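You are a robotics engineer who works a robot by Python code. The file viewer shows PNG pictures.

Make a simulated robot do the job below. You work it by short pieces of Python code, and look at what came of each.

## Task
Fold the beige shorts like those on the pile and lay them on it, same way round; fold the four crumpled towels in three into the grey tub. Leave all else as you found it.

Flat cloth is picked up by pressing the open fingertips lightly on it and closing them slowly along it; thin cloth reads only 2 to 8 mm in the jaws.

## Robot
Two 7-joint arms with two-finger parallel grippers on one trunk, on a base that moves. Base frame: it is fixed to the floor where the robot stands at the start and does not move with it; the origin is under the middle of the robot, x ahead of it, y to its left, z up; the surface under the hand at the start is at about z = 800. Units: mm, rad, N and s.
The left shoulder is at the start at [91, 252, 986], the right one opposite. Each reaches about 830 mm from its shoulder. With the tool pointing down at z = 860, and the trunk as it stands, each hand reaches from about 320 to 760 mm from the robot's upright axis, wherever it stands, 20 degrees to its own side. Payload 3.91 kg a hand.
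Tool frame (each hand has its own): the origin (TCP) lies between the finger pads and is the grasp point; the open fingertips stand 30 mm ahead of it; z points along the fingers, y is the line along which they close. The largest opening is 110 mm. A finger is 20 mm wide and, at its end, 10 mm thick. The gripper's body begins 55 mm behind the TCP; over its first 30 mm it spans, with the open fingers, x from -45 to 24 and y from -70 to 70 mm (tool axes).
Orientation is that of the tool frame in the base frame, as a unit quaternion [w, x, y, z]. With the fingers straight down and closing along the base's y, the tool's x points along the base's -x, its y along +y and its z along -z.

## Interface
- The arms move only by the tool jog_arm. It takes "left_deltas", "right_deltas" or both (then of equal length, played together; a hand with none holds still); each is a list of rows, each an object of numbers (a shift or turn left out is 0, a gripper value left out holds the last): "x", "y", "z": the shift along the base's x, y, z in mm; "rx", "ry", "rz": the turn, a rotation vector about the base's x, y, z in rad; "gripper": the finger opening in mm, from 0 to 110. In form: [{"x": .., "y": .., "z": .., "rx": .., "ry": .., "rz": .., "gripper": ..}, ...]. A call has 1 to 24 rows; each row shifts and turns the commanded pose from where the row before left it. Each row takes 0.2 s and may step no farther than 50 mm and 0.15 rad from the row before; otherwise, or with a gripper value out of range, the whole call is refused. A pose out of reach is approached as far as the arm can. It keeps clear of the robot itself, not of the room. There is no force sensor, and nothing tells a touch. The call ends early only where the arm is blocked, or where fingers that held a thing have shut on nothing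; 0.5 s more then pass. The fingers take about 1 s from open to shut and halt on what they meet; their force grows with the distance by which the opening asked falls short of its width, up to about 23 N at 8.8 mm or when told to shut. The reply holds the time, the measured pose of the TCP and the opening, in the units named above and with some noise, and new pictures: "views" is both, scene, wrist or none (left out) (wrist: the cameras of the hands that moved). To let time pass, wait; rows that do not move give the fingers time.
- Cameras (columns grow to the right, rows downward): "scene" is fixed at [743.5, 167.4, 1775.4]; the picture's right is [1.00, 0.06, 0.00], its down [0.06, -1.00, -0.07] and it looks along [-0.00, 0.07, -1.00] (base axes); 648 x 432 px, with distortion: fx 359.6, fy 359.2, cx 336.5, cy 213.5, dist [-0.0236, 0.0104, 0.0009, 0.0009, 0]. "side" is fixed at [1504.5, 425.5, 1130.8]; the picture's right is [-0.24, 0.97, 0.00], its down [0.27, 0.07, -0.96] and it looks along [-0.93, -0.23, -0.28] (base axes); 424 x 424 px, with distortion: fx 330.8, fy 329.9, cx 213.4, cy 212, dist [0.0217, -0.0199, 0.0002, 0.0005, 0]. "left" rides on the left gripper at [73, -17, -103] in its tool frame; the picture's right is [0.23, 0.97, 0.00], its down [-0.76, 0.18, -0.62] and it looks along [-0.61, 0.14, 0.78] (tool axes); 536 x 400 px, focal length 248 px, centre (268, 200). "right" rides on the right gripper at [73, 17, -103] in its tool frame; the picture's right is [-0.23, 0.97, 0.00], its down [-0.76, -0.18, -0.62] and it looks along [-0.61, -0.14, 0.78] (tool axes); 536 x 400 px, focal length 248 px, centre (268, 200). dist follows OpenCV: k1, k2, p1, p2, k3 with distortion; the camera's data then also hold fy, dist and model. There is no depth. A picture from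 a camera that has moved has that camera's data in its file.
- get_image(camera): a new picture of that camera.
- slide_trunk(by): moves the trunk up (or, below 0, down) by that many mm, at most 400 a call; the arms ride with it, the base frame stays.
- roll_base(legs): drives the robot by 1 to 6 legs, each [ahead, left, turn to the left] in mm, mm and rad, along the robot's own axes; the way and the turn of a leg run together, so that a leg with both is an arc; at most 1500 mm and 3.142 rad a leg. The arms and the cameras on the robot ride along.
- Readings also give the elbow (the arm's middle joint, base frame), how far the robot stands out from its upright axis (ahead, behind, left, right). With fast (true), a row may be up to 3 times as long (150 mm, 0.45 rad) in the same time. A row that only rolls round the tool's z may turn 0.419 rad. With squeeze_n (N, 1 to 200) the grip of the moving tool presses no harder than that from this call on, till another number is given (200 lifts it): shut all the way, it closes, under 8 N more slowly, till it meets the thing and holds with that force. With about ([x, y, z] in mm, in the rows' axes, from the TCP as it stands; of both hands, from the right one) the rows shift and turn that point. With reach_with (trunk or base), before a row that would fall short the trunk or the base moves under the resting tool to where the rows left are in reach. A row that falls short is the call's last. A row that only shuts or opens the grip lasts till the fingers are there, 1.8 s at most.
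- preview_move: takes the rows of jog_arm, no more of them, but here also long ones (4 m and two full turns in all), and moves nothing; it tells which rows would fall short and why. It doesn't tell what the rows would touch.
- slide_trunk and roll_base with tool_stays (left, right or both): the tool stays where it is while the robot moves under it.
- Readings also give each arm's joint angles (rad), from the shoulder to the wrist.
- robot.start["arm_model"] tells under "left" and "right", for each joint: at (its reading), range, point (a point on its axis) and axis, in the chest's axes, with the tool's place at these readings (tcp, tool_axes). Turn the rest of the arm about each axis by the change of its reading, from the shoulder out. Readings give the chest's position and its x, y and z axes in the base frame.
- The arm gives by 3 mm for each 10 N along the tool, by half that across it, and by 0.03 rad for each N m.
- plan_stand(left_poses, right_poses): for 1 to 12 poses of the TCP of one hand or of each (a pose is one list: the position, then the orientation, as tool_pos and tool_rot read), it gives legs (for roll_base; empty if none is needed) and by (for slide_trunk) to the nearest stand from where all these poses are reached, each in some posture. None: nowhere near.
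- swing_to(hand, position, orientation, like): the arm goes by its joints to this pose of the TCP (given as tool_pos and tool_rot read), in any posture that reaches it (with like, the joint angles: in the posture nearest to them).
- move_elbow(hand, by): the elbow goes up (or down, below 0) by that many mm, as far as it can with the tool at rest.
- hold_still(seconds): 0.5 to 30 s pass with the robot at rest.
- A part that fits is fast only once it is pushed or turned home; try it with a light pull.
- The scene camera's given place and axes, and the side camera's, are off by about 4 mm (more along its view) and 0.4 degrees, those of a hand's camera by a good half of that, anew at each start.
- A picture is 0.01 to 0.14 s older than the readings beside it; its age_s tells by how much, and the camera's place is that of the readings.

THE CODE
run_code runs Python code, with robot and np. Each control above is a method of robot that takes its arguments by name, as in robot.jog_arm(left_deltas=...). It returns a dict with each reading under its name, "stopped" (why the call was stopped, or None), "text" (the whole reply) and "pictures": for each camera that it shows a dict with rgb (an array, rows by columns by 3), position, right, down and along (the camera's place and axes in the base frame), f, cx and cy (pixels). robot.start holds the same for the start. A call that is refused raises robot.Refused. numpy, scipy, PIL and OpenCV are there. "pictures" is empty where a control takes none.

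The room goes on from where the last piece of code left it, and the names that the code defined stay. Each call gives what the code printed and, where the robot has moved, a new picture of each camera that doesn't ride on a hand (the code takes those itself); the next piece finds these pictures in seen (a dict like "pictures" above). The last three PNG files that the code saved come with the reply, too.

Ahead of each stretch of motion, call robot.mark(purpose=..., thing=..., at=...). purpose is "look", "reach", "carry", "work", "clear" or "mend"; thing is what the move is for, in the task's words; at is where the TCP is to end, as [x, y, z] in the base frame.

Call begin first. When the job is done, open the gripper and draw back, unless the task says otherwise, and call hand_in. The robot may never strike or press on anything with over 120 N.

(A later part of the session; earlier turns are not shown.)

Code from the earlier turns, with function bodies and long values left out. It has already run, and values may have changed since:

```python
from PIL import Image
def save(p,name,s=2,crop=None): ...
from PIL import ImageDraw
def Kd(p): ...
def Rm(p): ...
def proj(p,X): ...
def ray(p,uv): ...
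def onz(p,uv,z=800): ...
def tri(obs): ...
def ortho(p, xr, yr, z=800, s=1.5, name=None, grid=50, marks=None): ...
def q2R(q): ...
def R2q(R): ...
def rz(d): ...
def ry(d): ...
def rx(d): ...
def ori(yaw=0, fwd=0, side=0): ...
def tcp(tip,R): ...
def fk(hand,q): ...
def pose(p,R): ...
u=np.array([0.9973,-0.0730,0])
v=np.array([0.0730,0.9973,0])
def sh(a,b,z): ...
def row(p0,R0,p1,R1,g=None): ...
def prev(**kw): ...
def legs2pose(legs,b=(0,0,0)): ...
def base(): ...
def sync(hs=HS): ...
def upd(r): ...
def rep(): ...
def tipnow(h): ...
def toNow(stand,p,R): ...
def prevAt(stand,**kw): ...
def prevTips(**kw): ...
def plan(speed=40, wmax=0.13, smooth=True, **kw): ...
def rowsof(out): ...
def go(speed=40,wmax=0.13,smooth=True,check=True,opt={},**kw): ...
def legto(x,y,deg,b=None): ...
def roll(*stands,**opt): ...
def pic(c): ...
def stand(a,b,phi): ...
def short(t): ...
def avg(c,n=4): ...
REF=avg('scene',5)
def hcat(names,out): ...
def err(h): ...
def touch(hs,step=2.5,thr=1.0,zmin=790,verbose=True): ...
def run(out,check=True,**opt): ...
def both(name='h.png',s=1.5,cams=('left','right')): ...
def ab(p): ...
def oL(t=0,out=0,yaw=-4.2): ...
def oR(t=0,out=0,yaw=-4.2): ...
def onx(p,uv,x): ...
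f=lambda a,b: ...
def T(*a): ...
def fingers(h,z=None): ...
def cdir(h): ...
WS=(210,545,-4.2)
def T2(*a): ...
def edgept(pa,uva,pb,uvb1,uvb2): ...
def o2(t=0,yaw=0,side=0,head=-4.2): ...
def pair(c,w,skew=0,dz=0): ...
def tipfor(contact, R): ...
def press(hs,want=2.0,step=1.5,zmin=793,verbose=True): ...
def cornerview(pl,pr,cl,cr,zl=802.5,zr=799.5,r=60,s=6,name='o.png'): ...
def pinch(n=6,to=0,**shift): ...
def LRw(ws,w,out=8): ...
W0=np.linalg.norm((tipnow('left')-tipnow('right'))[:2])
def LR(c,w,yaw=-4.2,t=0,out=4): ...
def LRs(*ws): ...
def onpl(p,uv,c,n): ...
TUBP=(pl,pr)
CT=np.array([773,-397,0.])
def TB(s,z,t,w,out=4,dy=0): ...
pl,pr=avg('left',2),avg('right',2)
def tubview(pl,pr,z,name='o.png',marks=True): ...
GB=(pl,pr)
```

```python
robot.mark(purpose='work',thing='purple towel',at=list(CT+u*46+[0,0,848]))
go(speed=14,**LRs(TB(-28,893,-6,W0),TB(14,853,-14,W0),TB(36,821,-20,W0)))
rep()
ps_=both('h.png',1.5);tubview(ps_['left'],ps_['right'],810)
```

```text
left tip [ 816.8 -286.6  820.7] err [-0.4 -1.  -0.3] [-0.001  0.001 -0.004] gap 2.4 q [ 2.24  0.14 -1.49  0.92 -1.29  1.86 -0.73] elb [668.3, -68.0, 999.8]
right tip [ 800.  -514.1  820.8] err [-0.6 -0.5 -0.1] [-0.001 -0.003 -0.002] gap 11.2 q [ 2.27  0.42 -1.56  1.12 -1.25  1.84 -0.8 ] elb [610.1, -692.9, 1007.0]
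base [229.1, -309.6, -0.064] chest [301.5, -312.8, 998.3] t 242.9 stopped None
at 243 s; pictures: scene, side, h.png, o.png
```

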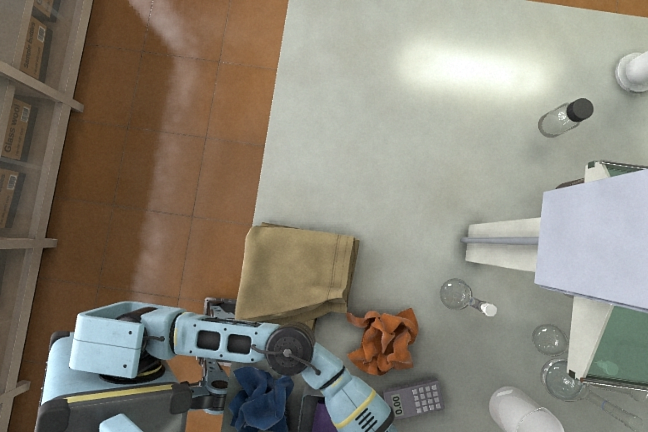

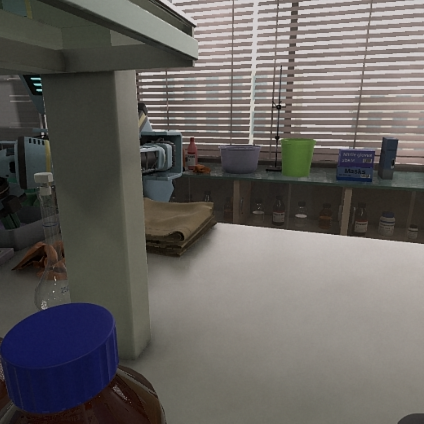

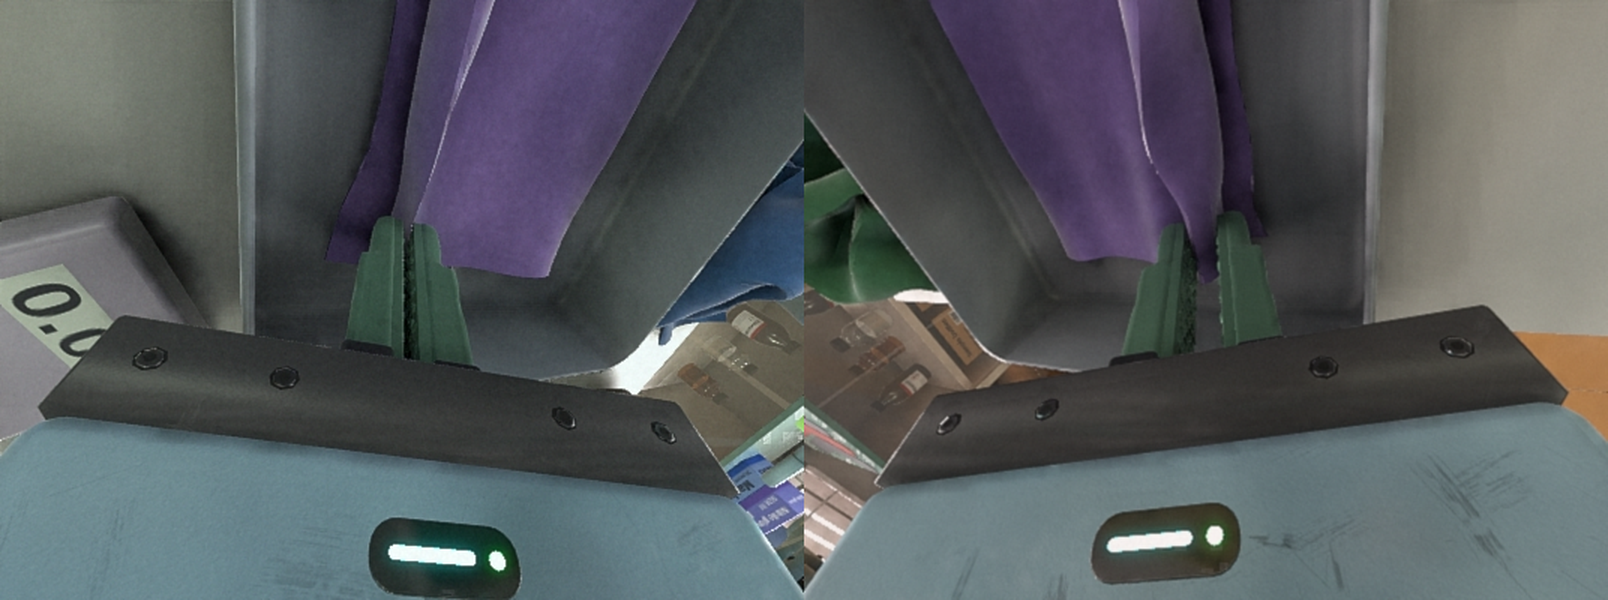

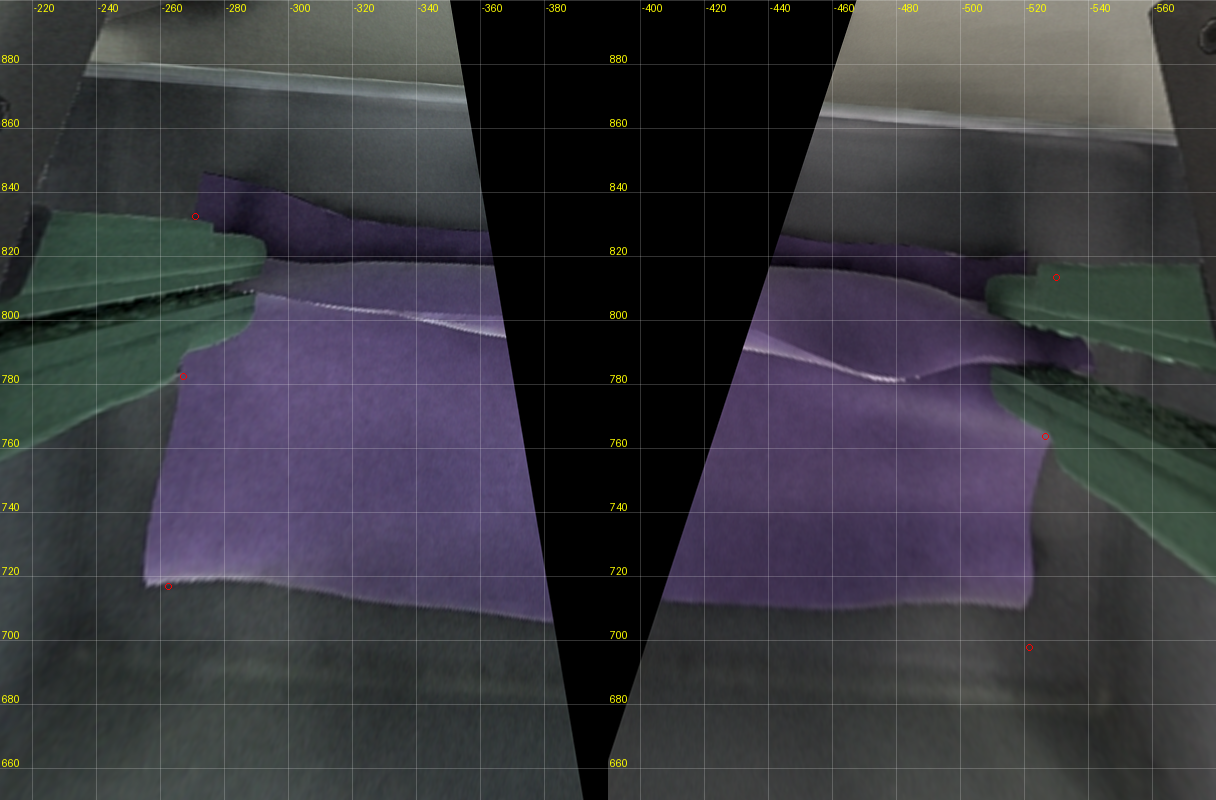

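```python
go(speed=8,left=[(tipnow('left')+u*7+[0,0,-4],oL(-18,4))],right=[(tipnow('right')+u*3+[0,0,-4],oR(-18,4))])
robot.mark(purpose='clear',thing='purple towel',at=list(CT+u*20+[0,0,950]))
go(speed=[2,10,25],left=[(tipnow('left')+u*2+[0,0,3],oL(-15,4),22),(tipnow('left')+u*10+[0,0,26],oL(-8,4),22),(tipnow('left')+u*-25+v*-10+[0,0,115],oL(0,4),30)],
   right=[(tipnow('right')+u*2+[0,0,3],oR(-15,4),26),(tipnow('right')+u*10+[0,0,26],oR(-8,4),26),(tipnow('right')+u*-25+v*10+[0,0,115],oR(0,4),30)])
rep()
ps_=both('h.png',1.5);tubview(ps_['left'],ps_['right'],812)
```

```text
left tip [ 798.2 -294.3  932.8] err [-0.4  0.   0.8] [ 0.    -0.001 -0.   ] gap 29.6 q [ 2.44  0.28 -1.41  1.34 -1.37  1.78 -0.47] elb [655.8, -18.9, 1065.9]
right tip [ 778.2 -503.   932.8] err [-1.2 -0.9  0.8] [-0.002 -0.     0.001] gap 30.4 q [ 2.48  0.57 -1.48  1.52 -1.31  1.76 -0.56] elb [575.9, -736.9, 1070.1]
base [229.1, -309.6, -0.064] chest [301.8, -312.8, 998.5] t 245.9 stopped None
at 246 s; pictures: scene, side, h.png, o.png
```

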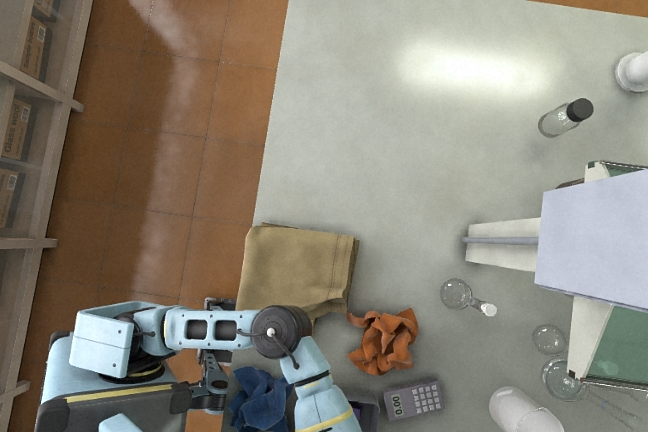

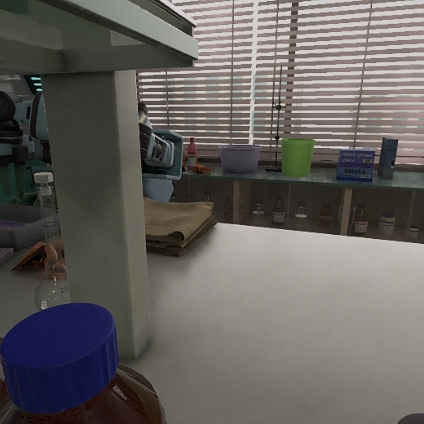

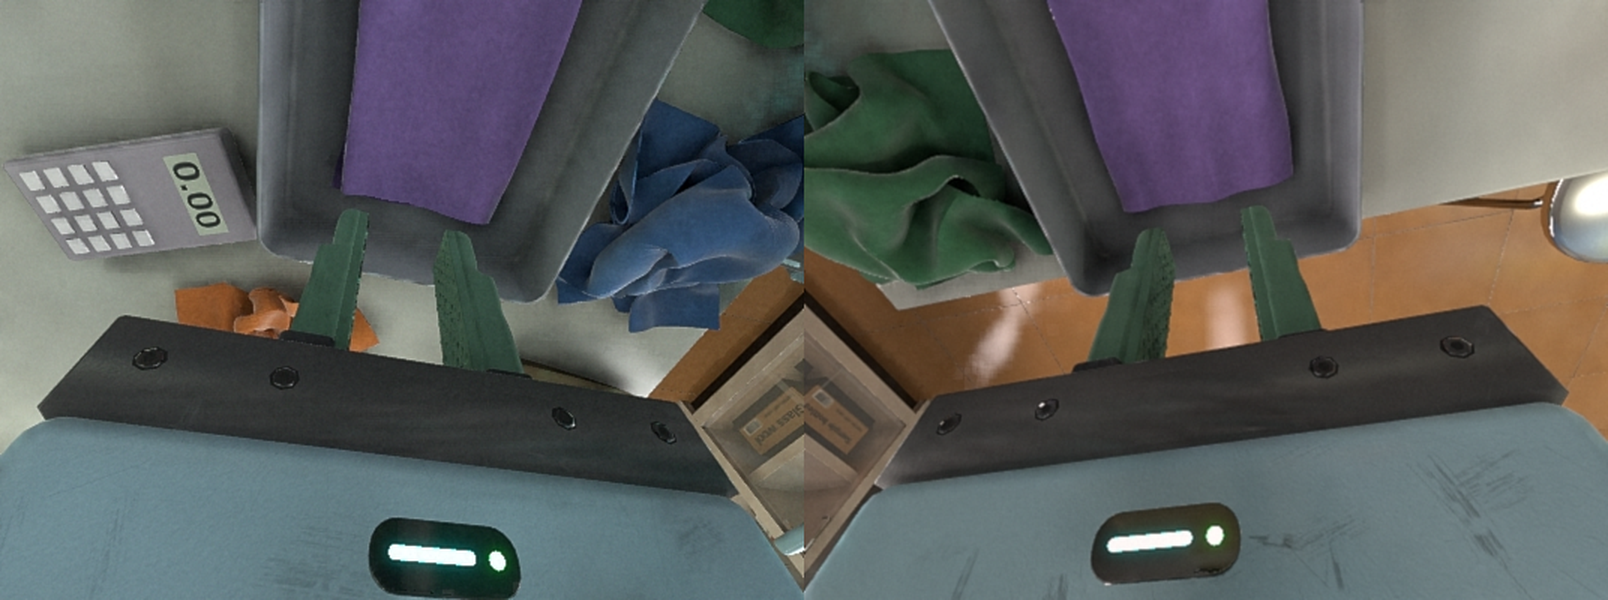

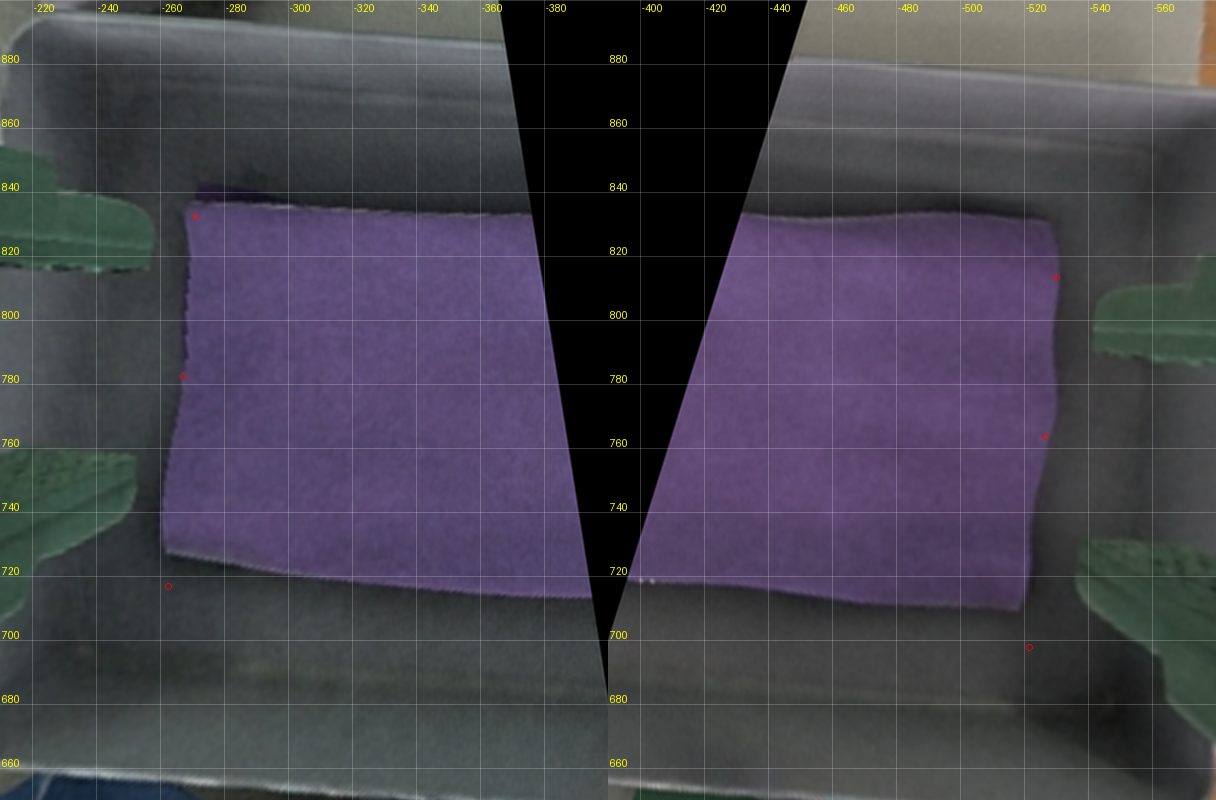

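```python
P3=(avg('left',3),avg('right',3))
def bright(name,g=0.65):
    a=np.asarray(Image.open(name).convert('RGB')).astype(float)/255;Image.fromarray((255*a**g).astype(np.uint8)).save(name)
for i,(k_,nm) in enumerate([(0,'blue'),(1,'green')]):
    yr=(-390,-170) if k_==0 else (-580,-360)
    ortho(TUBP[k_],(470,690),yr,815,3.6,'o1.png',20);ortho(GB[k_],(470,690),yr,815,3.6,'o2.png',20);hcat(['o1.png','o2.png'],nm+'.png');bright(nm+'.png')
print([np.round(p['position']) for p in TUBP+GB+P3])
```

```text
[array([ 790., -289., 1264.]), array([ 781., -400., 1264.]), array([ 728., -344., 1052.]), array([ 720., -446., 1052.]), array([ 810., -360., 1071.]), array([ 799., -441., 1070.])]
at 246 s; pictures: blue.png, green.png
```

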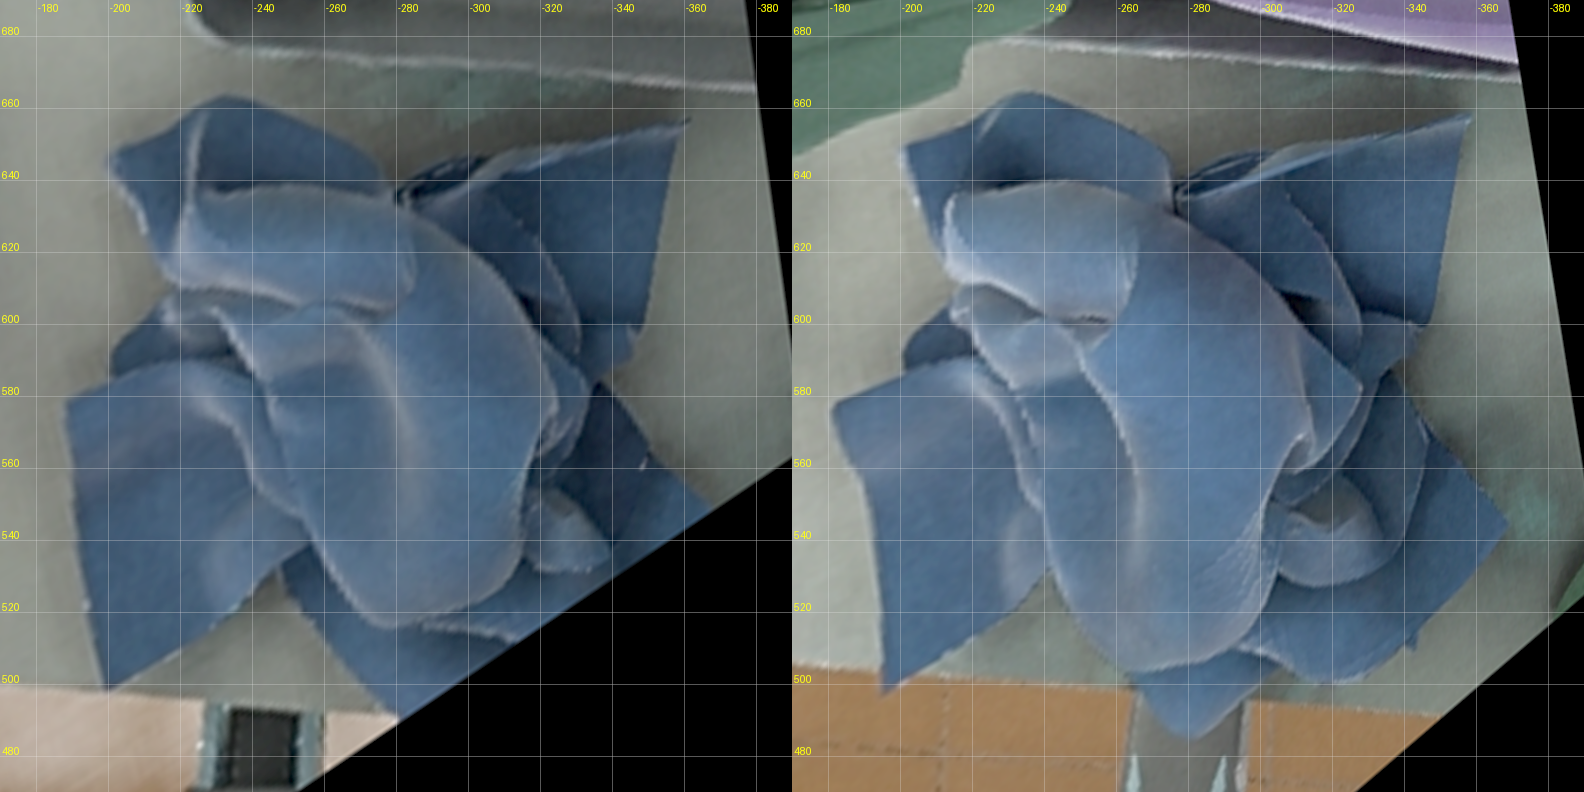

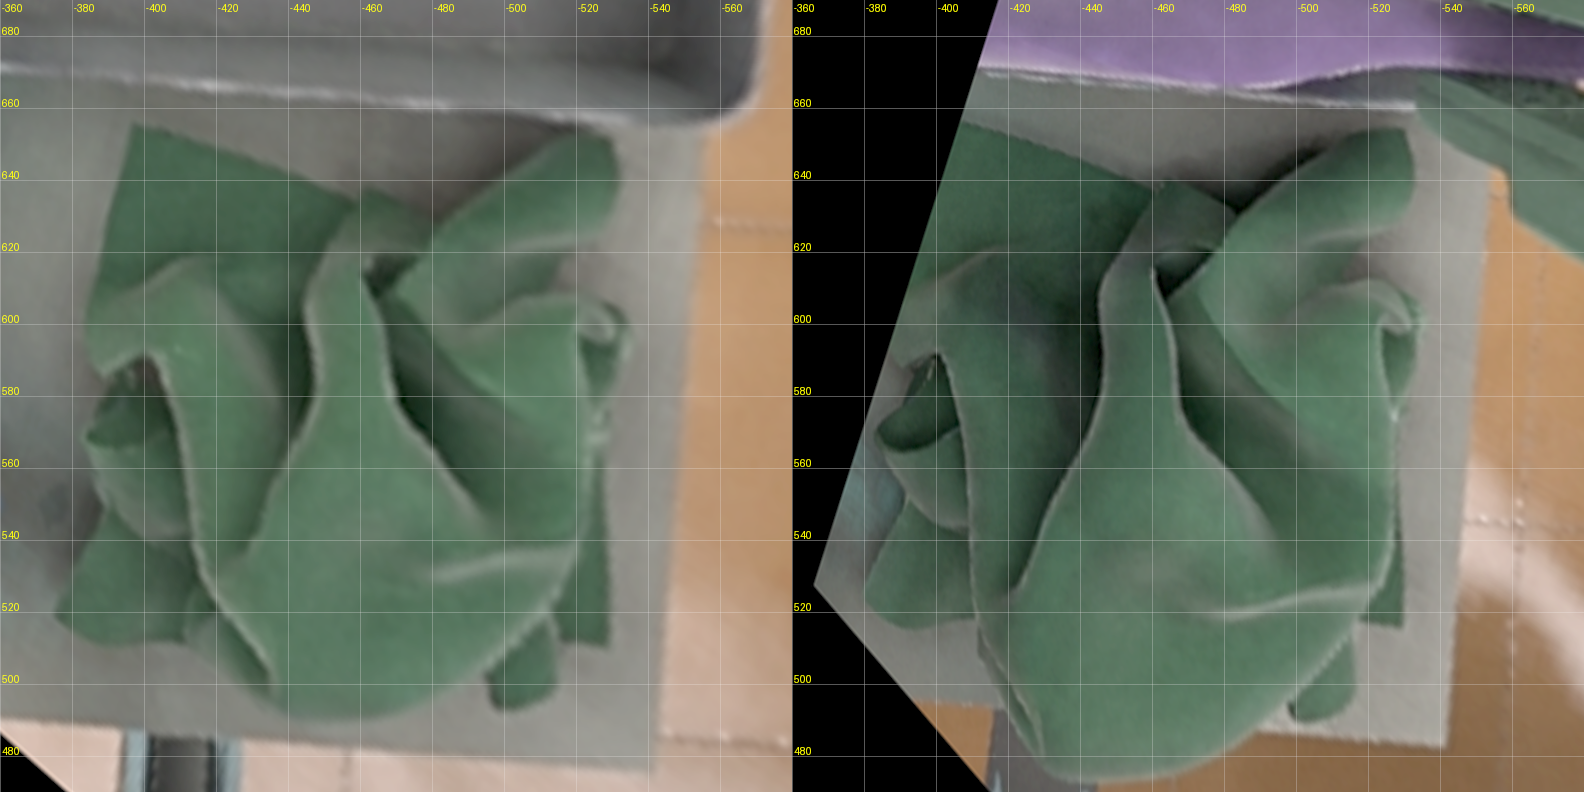

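```python
def rb(a,l,z,b=None):
    b=base() if b is None else b
    return np.array([b[0]+a*np.cos(b[2])-l*np.sin(b[2]),b[1]+a*np.sin(b[2])+l*np.cos(b[2]),z])
print(base(),onz(TUBP[1],proj(TUBP[1],np.array([[655.5,-396.5,815]]))[0],802))
az=29;dg=np.array([np.cos(np.radians(az)),np.sin(np.radians(az)),0])
K=np.array([651.5,-396.3,0]);G=34
tR=K-dg*(13+G/2)
robot.mark(purpose='reach',thing='green towel',at=list(tR+[0,0,832]))
go(speed=[40,20],left=[(rb(520,170,1000),oL(0,25),40),(rb(500,220,1020),oL(0,35),45)],right=[(tR+[8,-6,905],oR(0,0,az),G),(tR+[0,0,848],)])
rep()
pr=avg('right',2);save(pr,'a.png',2)
ortho(pr,(570,690),(-470,-350),802,7,'o.png',10,marks=fingers('right'));bright('o.png')
```

```text
[ 2.291e+02 -3.096e+02 -6.400e-02] [[ 651.85397639 -396.40732903  802.        ]]
left tip [ 741.9 -123.1 1019.8] err [-0.3 -1.  -0.2] [-0.    -0.004  0.   ] gap 44.8 q [ 2.33  0.95 -1.09  1.68 -1.    1.67 -0.64] elb [561.9, 177.9, 1029.9]
right tip [ 624.9 -411.9  848.3] err [-0.5 -1.1  0.3] [-0.001 -0.002 -0.003] gap 34.4 q [ 2.39  0.5  -1.5   2.12 -1.35  1.62 -0.51] elb [593.2, -718.0, 1047.1]
base [229.1, -309.6, -0.064] chest [301.3, -312.7, 1000.7] t 248.0 stopped None
at 248 s; pictures: scene, side, a.png, o.png
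```

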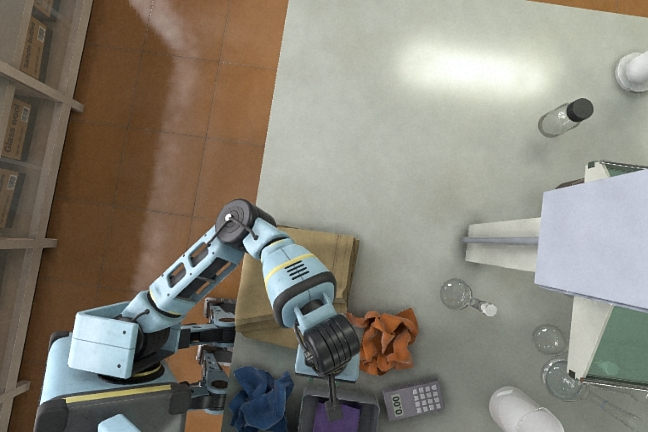

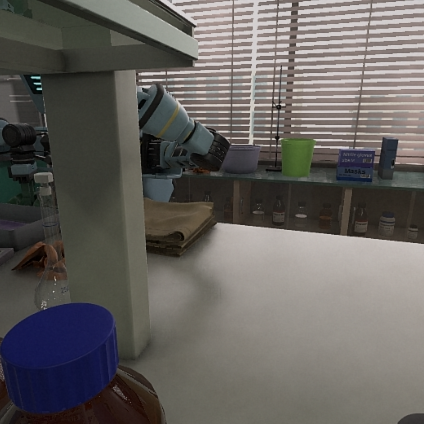

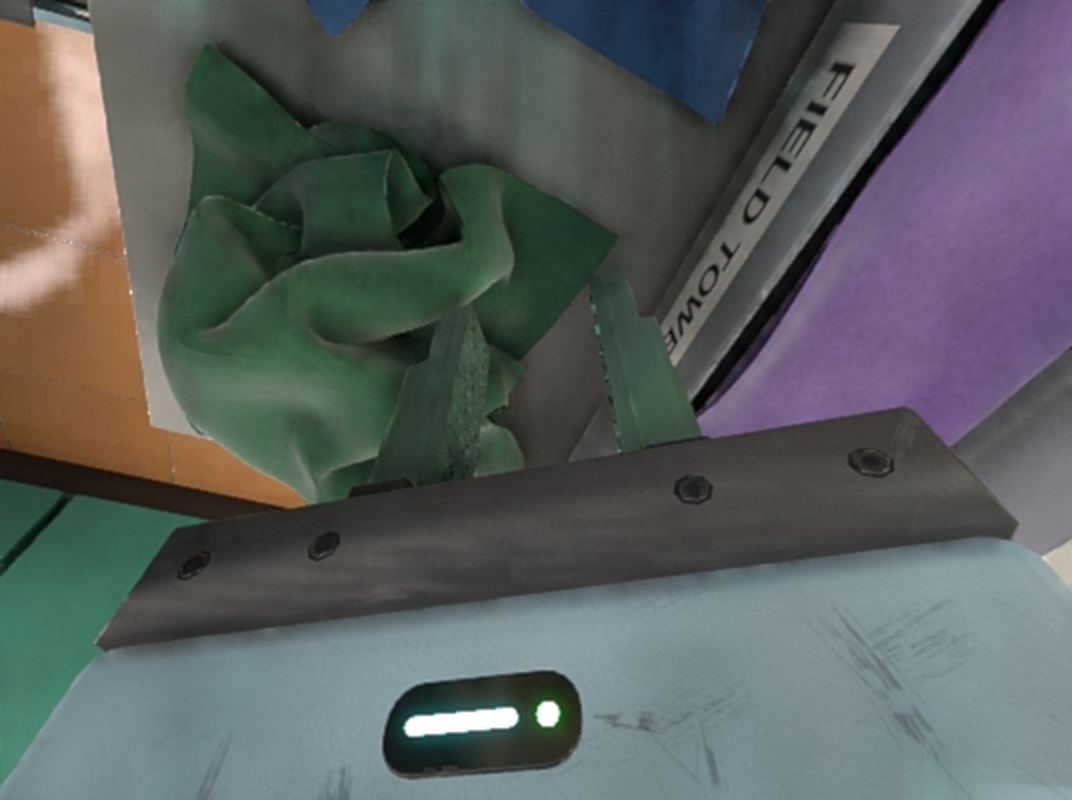

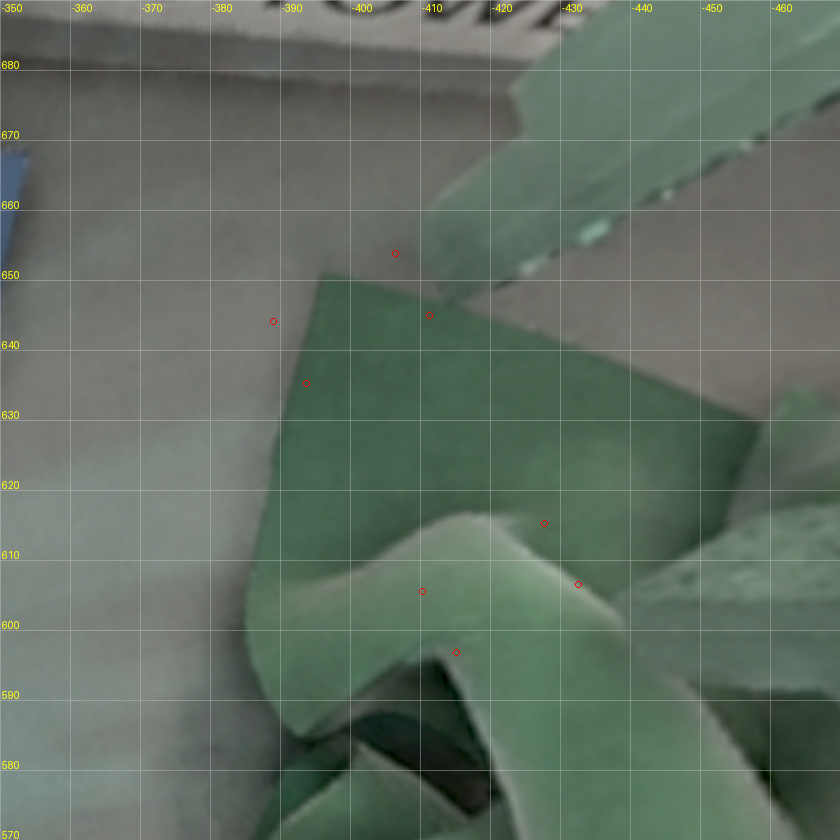

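```python
az=58;dg=np.array([np.cos(np.radians(az)),np.sin(np.radians(az)),0]);nn=np.array([-dg[1],dg[0],0])
K=np.array([651.2,-395.8,0]);G=36
tR=K-dg*(11+G/2)+nn*2+[0.6,1.0,0]
go(speed=[14,8],right=[(tR+[0,0,826],oR(0,0,az),G),(tR+[0,0,802],)])
press(['right'])
pa=pic('right')
pinch(n=7,to=0,right=-dg*2)
rep()
pr=pic('right');save(np.concatenate([pa['rgb'],pr['rgb']],1),'a.png',1.5)
```

```text
{'right': (798.0, 2.1)}
left tip [ 741.9 -122.9 1019.7] err [-0.3 -0.9 -0.3] [ 0.002 -0.002  0.001] gap 44.8 q [ 2.34  0.94 -1.08  1.68 -0.99  1.68 -0.63] elb [563.0, 177.0, 1028.1]
right tip [ 633.3 -419.7  800.2] err [-0.5  0.3  2.2] [-0.001 -0.004 -0.005] gap 7.2 q [ 2.29  0.53 -1.54  2.13 -1.48  1.59 -1.04] elb [594.1, -726.1, 1011.7]
base [229.1, -309.6, -0.064] chest [301.6, -312.9, 997.7] t 259.1 stopped None
at 259 s; pictures: scene, side, a.png
```

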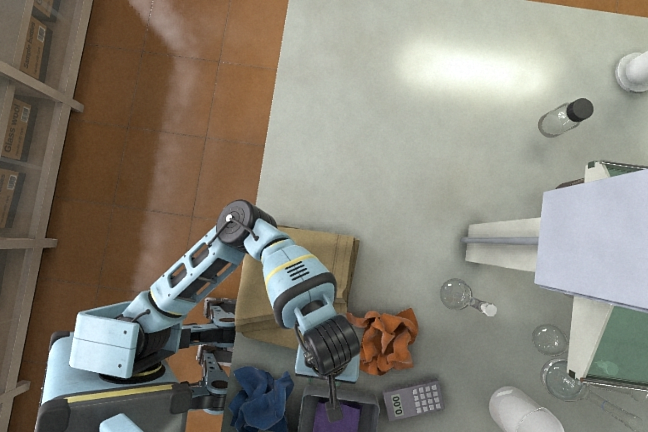

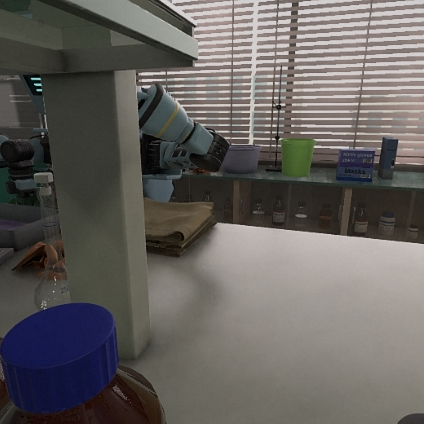

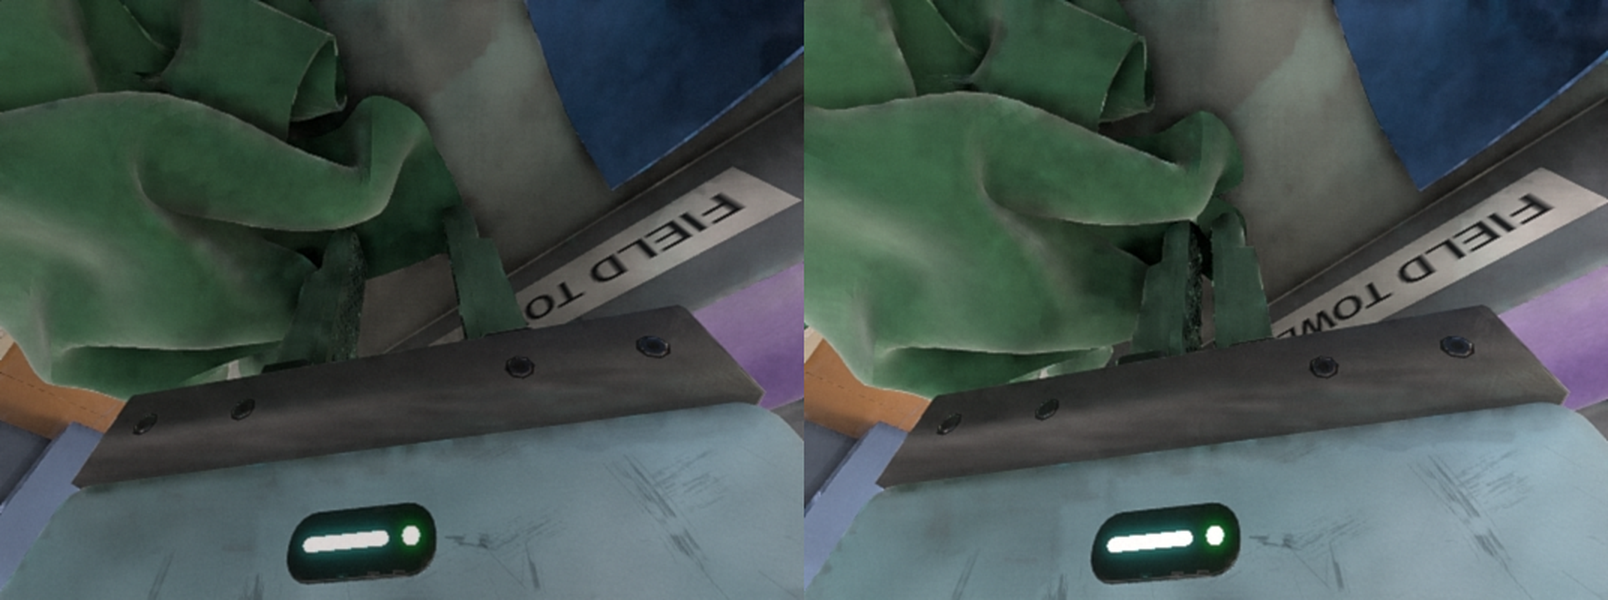

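```python
robot.mark(purpose='carry',thing='green towel',at=list(rb(600,-50,1310)))
def pv(**kw):
    out=plan(**kw);rows=rowsof(out);N=len(next(iter(rows.values())))
    if N>24:
        idx=np.linspace(0,N-1,24).round().astype(int);out={h:[out[h][i] for i in idx] for h in out};rows=rowsof(out)
    return N,robot.preview_move(**{h+'_deltas':rows[h] for h in rows})['text'][:600]
path=[(tR+[-6,-6,850],oR(0,0,az)),([610,-440,980],ori(-15,8)),([640,-445,1150],ori(-5,32)),([700,-440,1270],ori(0,55)),(rb(610,-60,1310),ori(0,70))]
print(pv(right=path))
go(speed=14,right=path[:1])
rep();pr=pic('right');save(pr,'a.png',1.5)
```

```text
(16, "right hand would fall short: row 5, 6, 7, 8, 9, 10, 11, 12, 13 (row 5: the arm would meet the robot's body; short by 20.0 mm and 0.052 rad; another posture of the arm reaches the last pose; with reach_with the robot looks for a place from which the rows are in reach)")
left tip [ 741.9 -122.9 1019.8] err [-0.3 -0.9 -0.2] [ 0.002 -0.002  0.001] gap 44.8 q [ 2.34  0.94 -1.08  1.68 -0.99  1.68 -0.63] elb [563.0, 177.0, 1028.1]
right tip [ 628.3 -424.8  850.8] err [-0.4 -0.6  0.8] [ 0.002 -0.001 -0.005] gap 2.4 q [ 2.37  0.54 -1.46  2.12 -1.35  1.66 -1.04] elb [589.1, -729.0, 1036.0]
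base [229.1, -309.6, -0.064] chest [301.7, -312.9, 997.7] t 260.3 stopped None
at 260 s; pictures: scene, side, a.png
```

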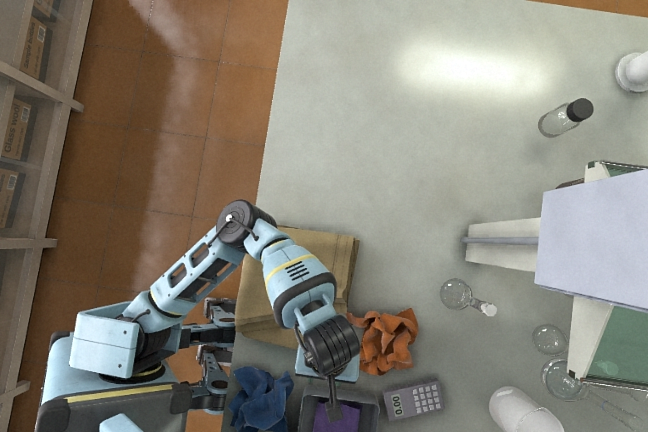

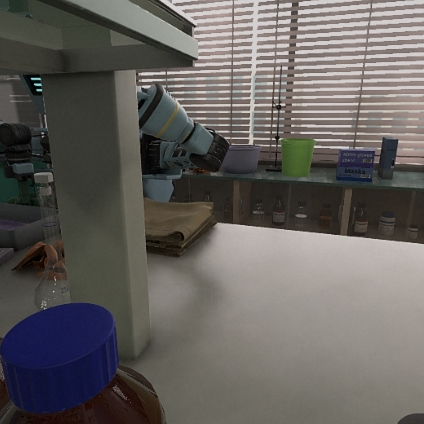

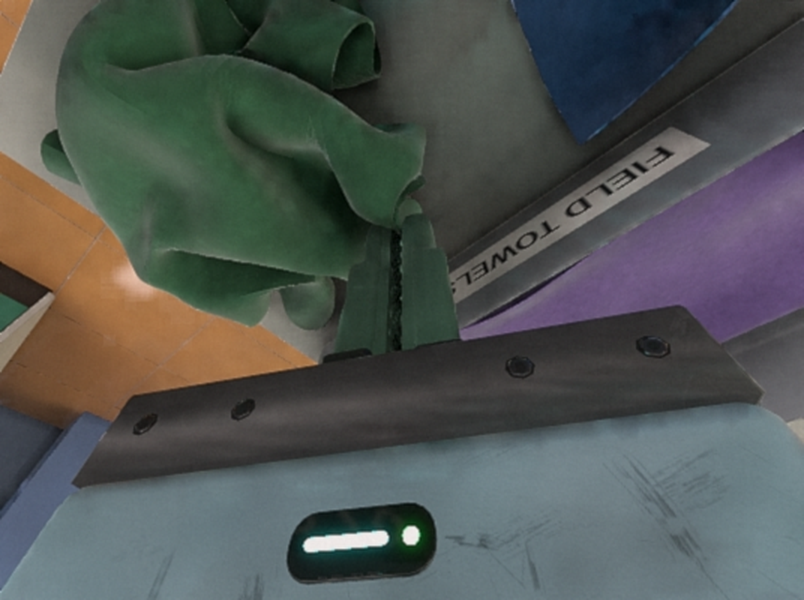

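```python
cands={
'a':[([630,-455,980],ori(-10,0,10)),([650,-465,1130],ori(0,10,30)),([690,-460,1260],ori(5,25,45)),(rb(610,-70,1310),ori(10,50,35))],
'b':[([640,-455,980],ori(-10,0,5)),([665,-470,1130],ori(0,12,20)),([715,-470,1260],ori(5,35,25)),(rb(620,-70,1310),ori(10,60,22))],
'c':[([640,-455,980],ori(-10,0,10)),([670,-465,1130],ori(0,10,30)),([720,-460,1260],ori(5,25,45)),(rb(610,-70,1310),ori(10,50,35))],
}
for k_,p_ in cands.items(): print(k_,pv(right=p_))
```

```text
a (14, 'every row is in reach')
b (14, 'every row is in reach')
c (14, 'every row is in reach')
at 261 s; pictures: scene, side
```

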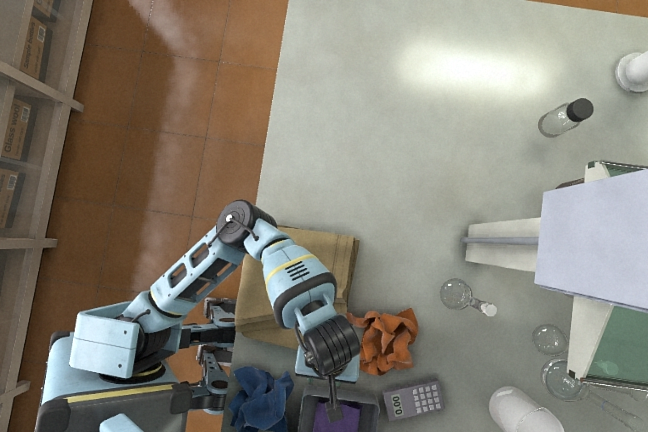

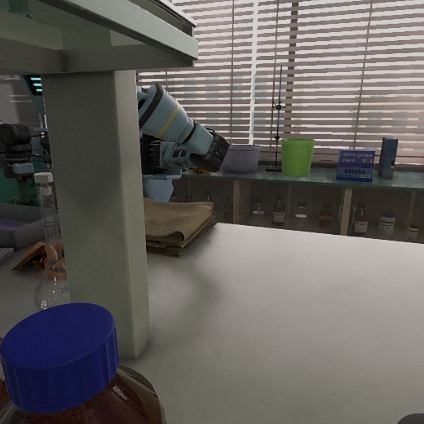

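```python
path=[([630,-455,980],ori(-10,0,10)),([650,-465,1130],ori(0,10,30)),([690,-460,1275],ori(5,26,43)),(rb(610,-70,1315),ori(10,55,26))]
go(speed=[34,40,40,34],right=path)
rep();ps_=both('h.png',1.5)
```

```text
left tip [ 742.3 -122.5 1020.3] err [ 0.1 -0.5  0.3] [ 0.002 -0.002  0.001] gap 44.8 q [ 2.35  0.94 -1.09  1.68 -0.99  1.67 -0.64] elb [562.0, 178.1, 1030.0]
right tip [ 832.7 -419.7 1315.7] err [-0.7 -1.1  0.8] [-0.004  0.002 -0.001] gap 2.4 q [ 2.82  0.3  -1.    1.1  -1.73  1.53 -2.23] elb [554.2, -658.0, 1186.0]
base [229.1, -309.6, -0.064] chest [301.7, -312.6, 998.5] t 264.3 stopped None
at 264 s; pictures: scene, side, h.png
```

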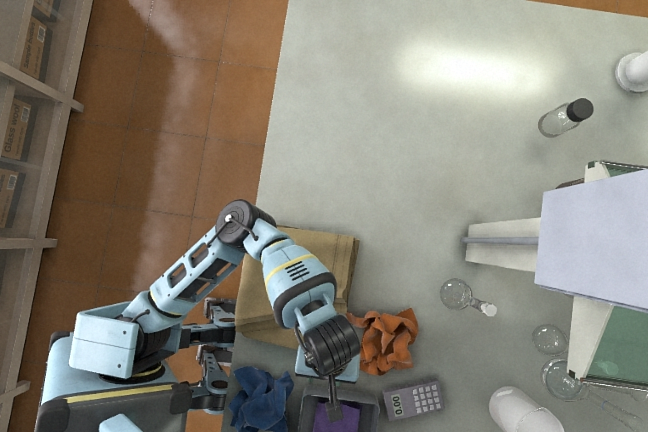

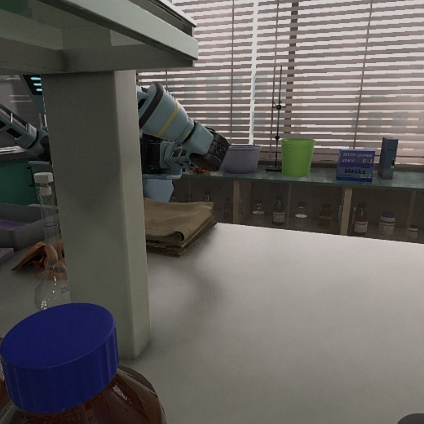

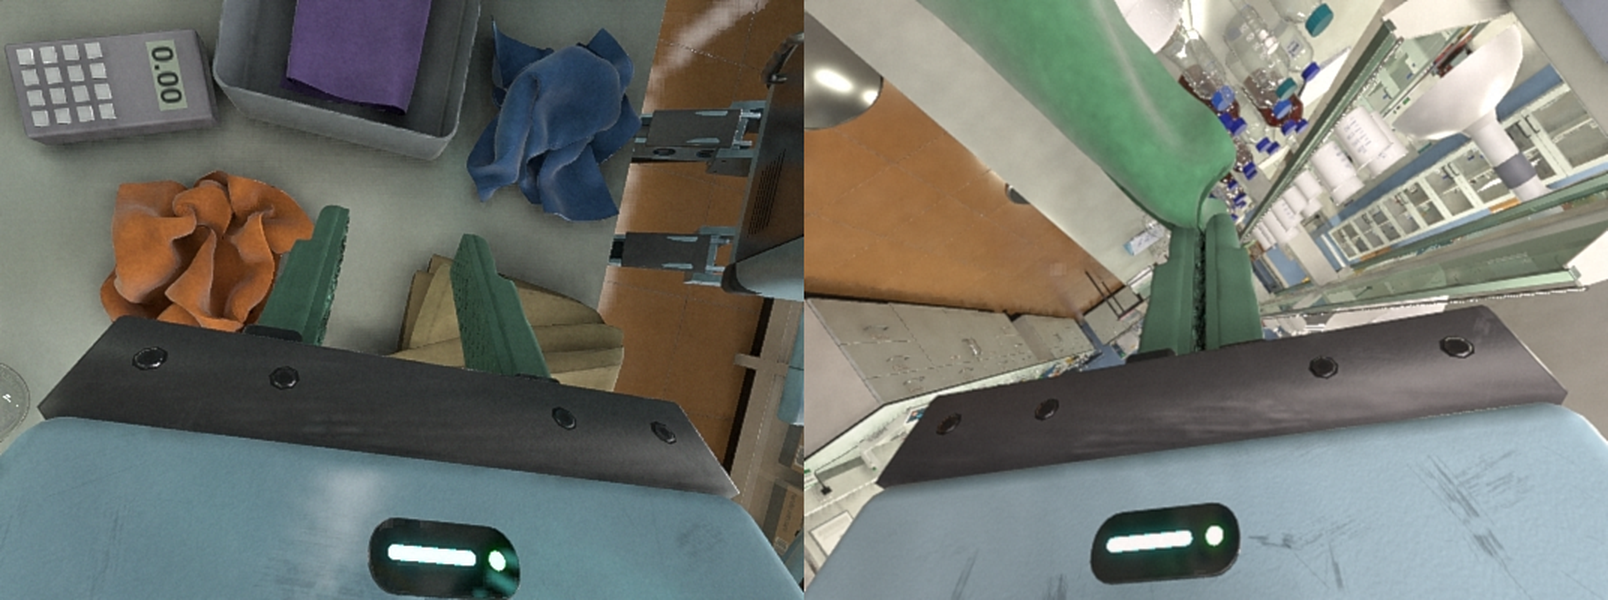

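```python
robot.mark(purpose='carry',thing='green towel',at=[815,430,1330])
r=roll(WS)
rep();ps_=both('h.png',1.5)
pd=avg('side',3);save(pd,'side.png',4,(200,0,424,290))
```

```text
left tip [ 722.3  718.3 1020.2] err [0. 0. 0.] [0. 0. 0.] gap 44.8 q [ 2.34  0.94 -1.09  1.68 -0.99  1.67 -0.64] elb [544.8, 1020.1, 1030.0]
right tip [ 810.8  420.7 1315. ] err [0. 0. 0.] [0. 0. 0.] gap 2.4 q [ 2.82  0.3  -1.    1.11 -1.73  1.53 -2.23] elb [530.0, 184.0, 1186.0]
base [205.8, 534.8, -0.071] chest [280.6, 531.4, 998.4] t 272.2 stopped None
at 273 s; pictures: scene, side, h.png, side.png
```

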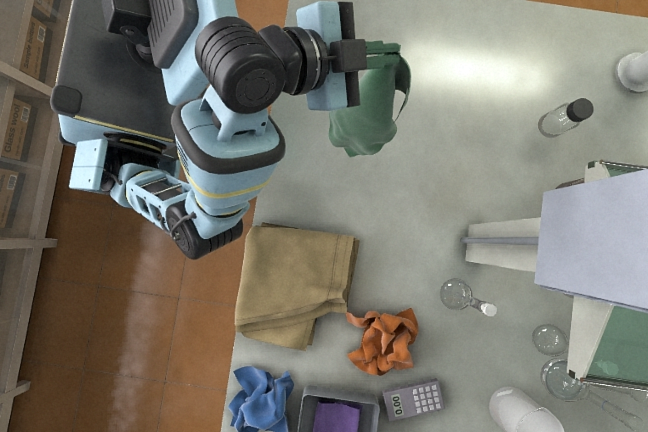

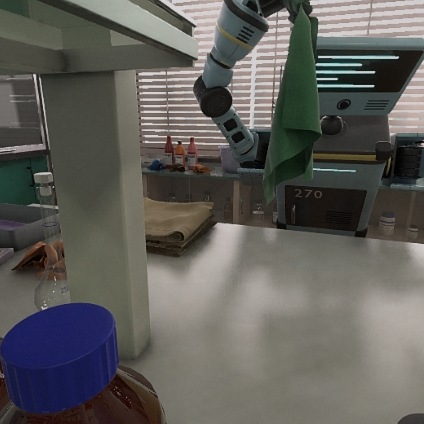

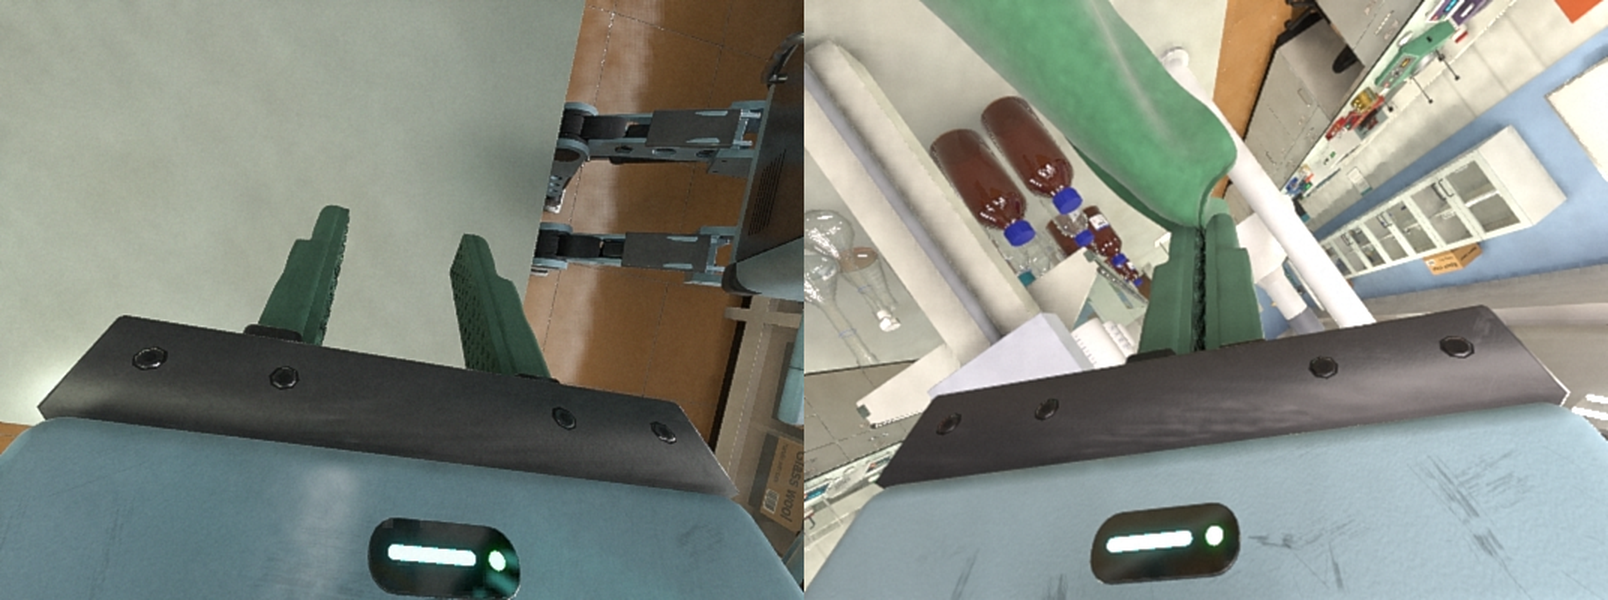

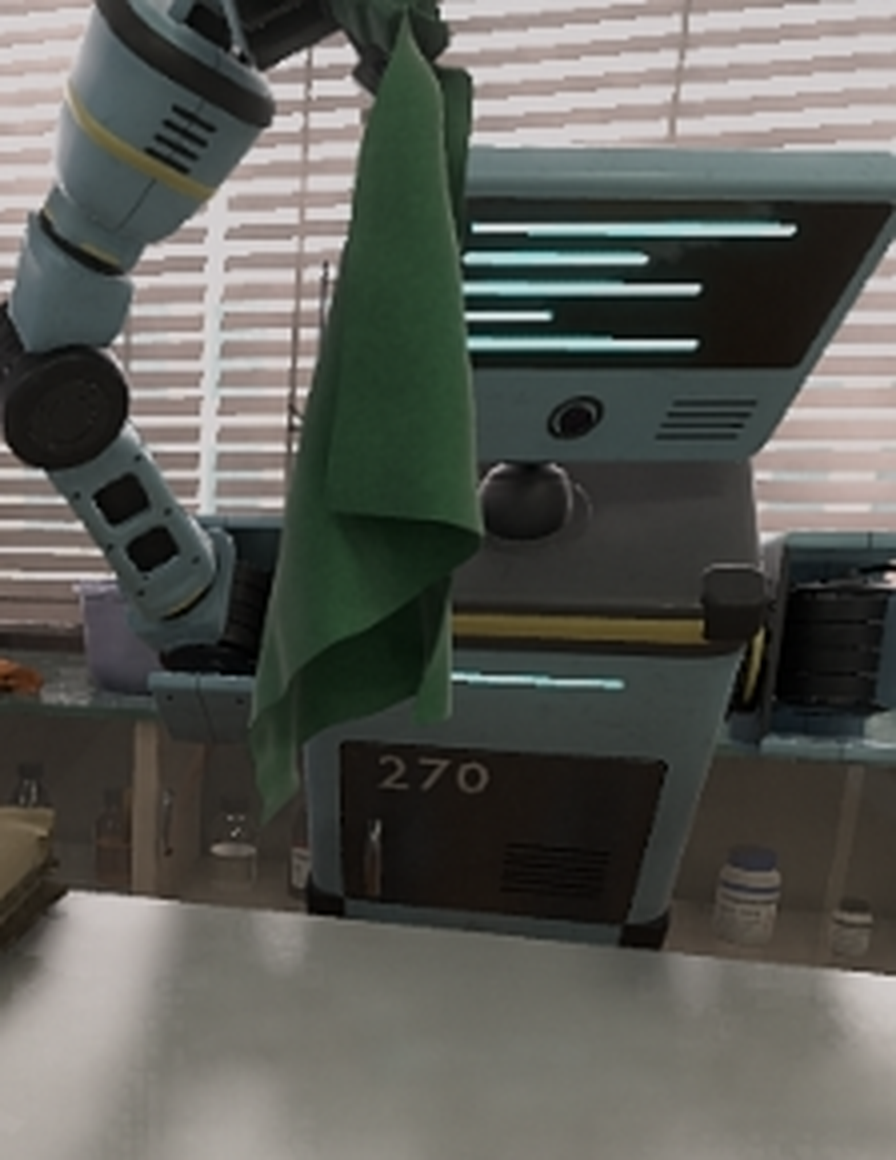

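```python
ps=avg('scene',3);save(ps,'a.png',7,(310,20,430,170));bright('a.png',0.8)
print('short',T2((pd,(328,513),4,(200,0)),(ps,(394,122),1,(0,0))))
def epi(pa,uv,pb,name,scale,crop,ds):
    o=np.array(pa['position'],float);r_=ray(pa,uv);d=np.array(r_[1] if isinstance(r_,tuple) else r_,float).ravel();d/=np.linalg.norm(d)
    I=Image.open(name).convert('RGB');D=ImageDraw.Draw(I)
    for x_ in ds:
        X=o+d*(x_-o[0])/d[0];q=(proj(pb,X[None])[0]-crop[:2])*scale
        D.ellipse([q[0]-2,q[1]-2,q[0]+2,q[1]+2],fill=(255,0,0));D.text((q[0]+3,q[1]),'%d'%x_,fill=(255,255,0))
    I.save(name)
for uv in [(328,513),(480,537),(448,720),(415,724),(265,822)]:
    epi(pd,np.array(uv)/4+[200,0],ps,'a.png',7,np.array([310,20]),range(720,901,30))
    print(uv,np.round(onpl(pd,np.array(uv)/4+[200,0],[810,0,0],np.array([1,0,0]))))
```

```text
short (array([ 838.1,  394.4, 1109. ]), [(-0.7, 0.2), (0.0, -0.7)])
(328, 513) [ 810.  394. 1109.]
(480, 537) [ 810.  468. 1098.]
(448, 720) [ 810.  460. 1007.]
(415, 724) [ 810.  444. 1004.]
(265, 822) [810. 371. 947.]
at 274 s; pictures: a.png
```

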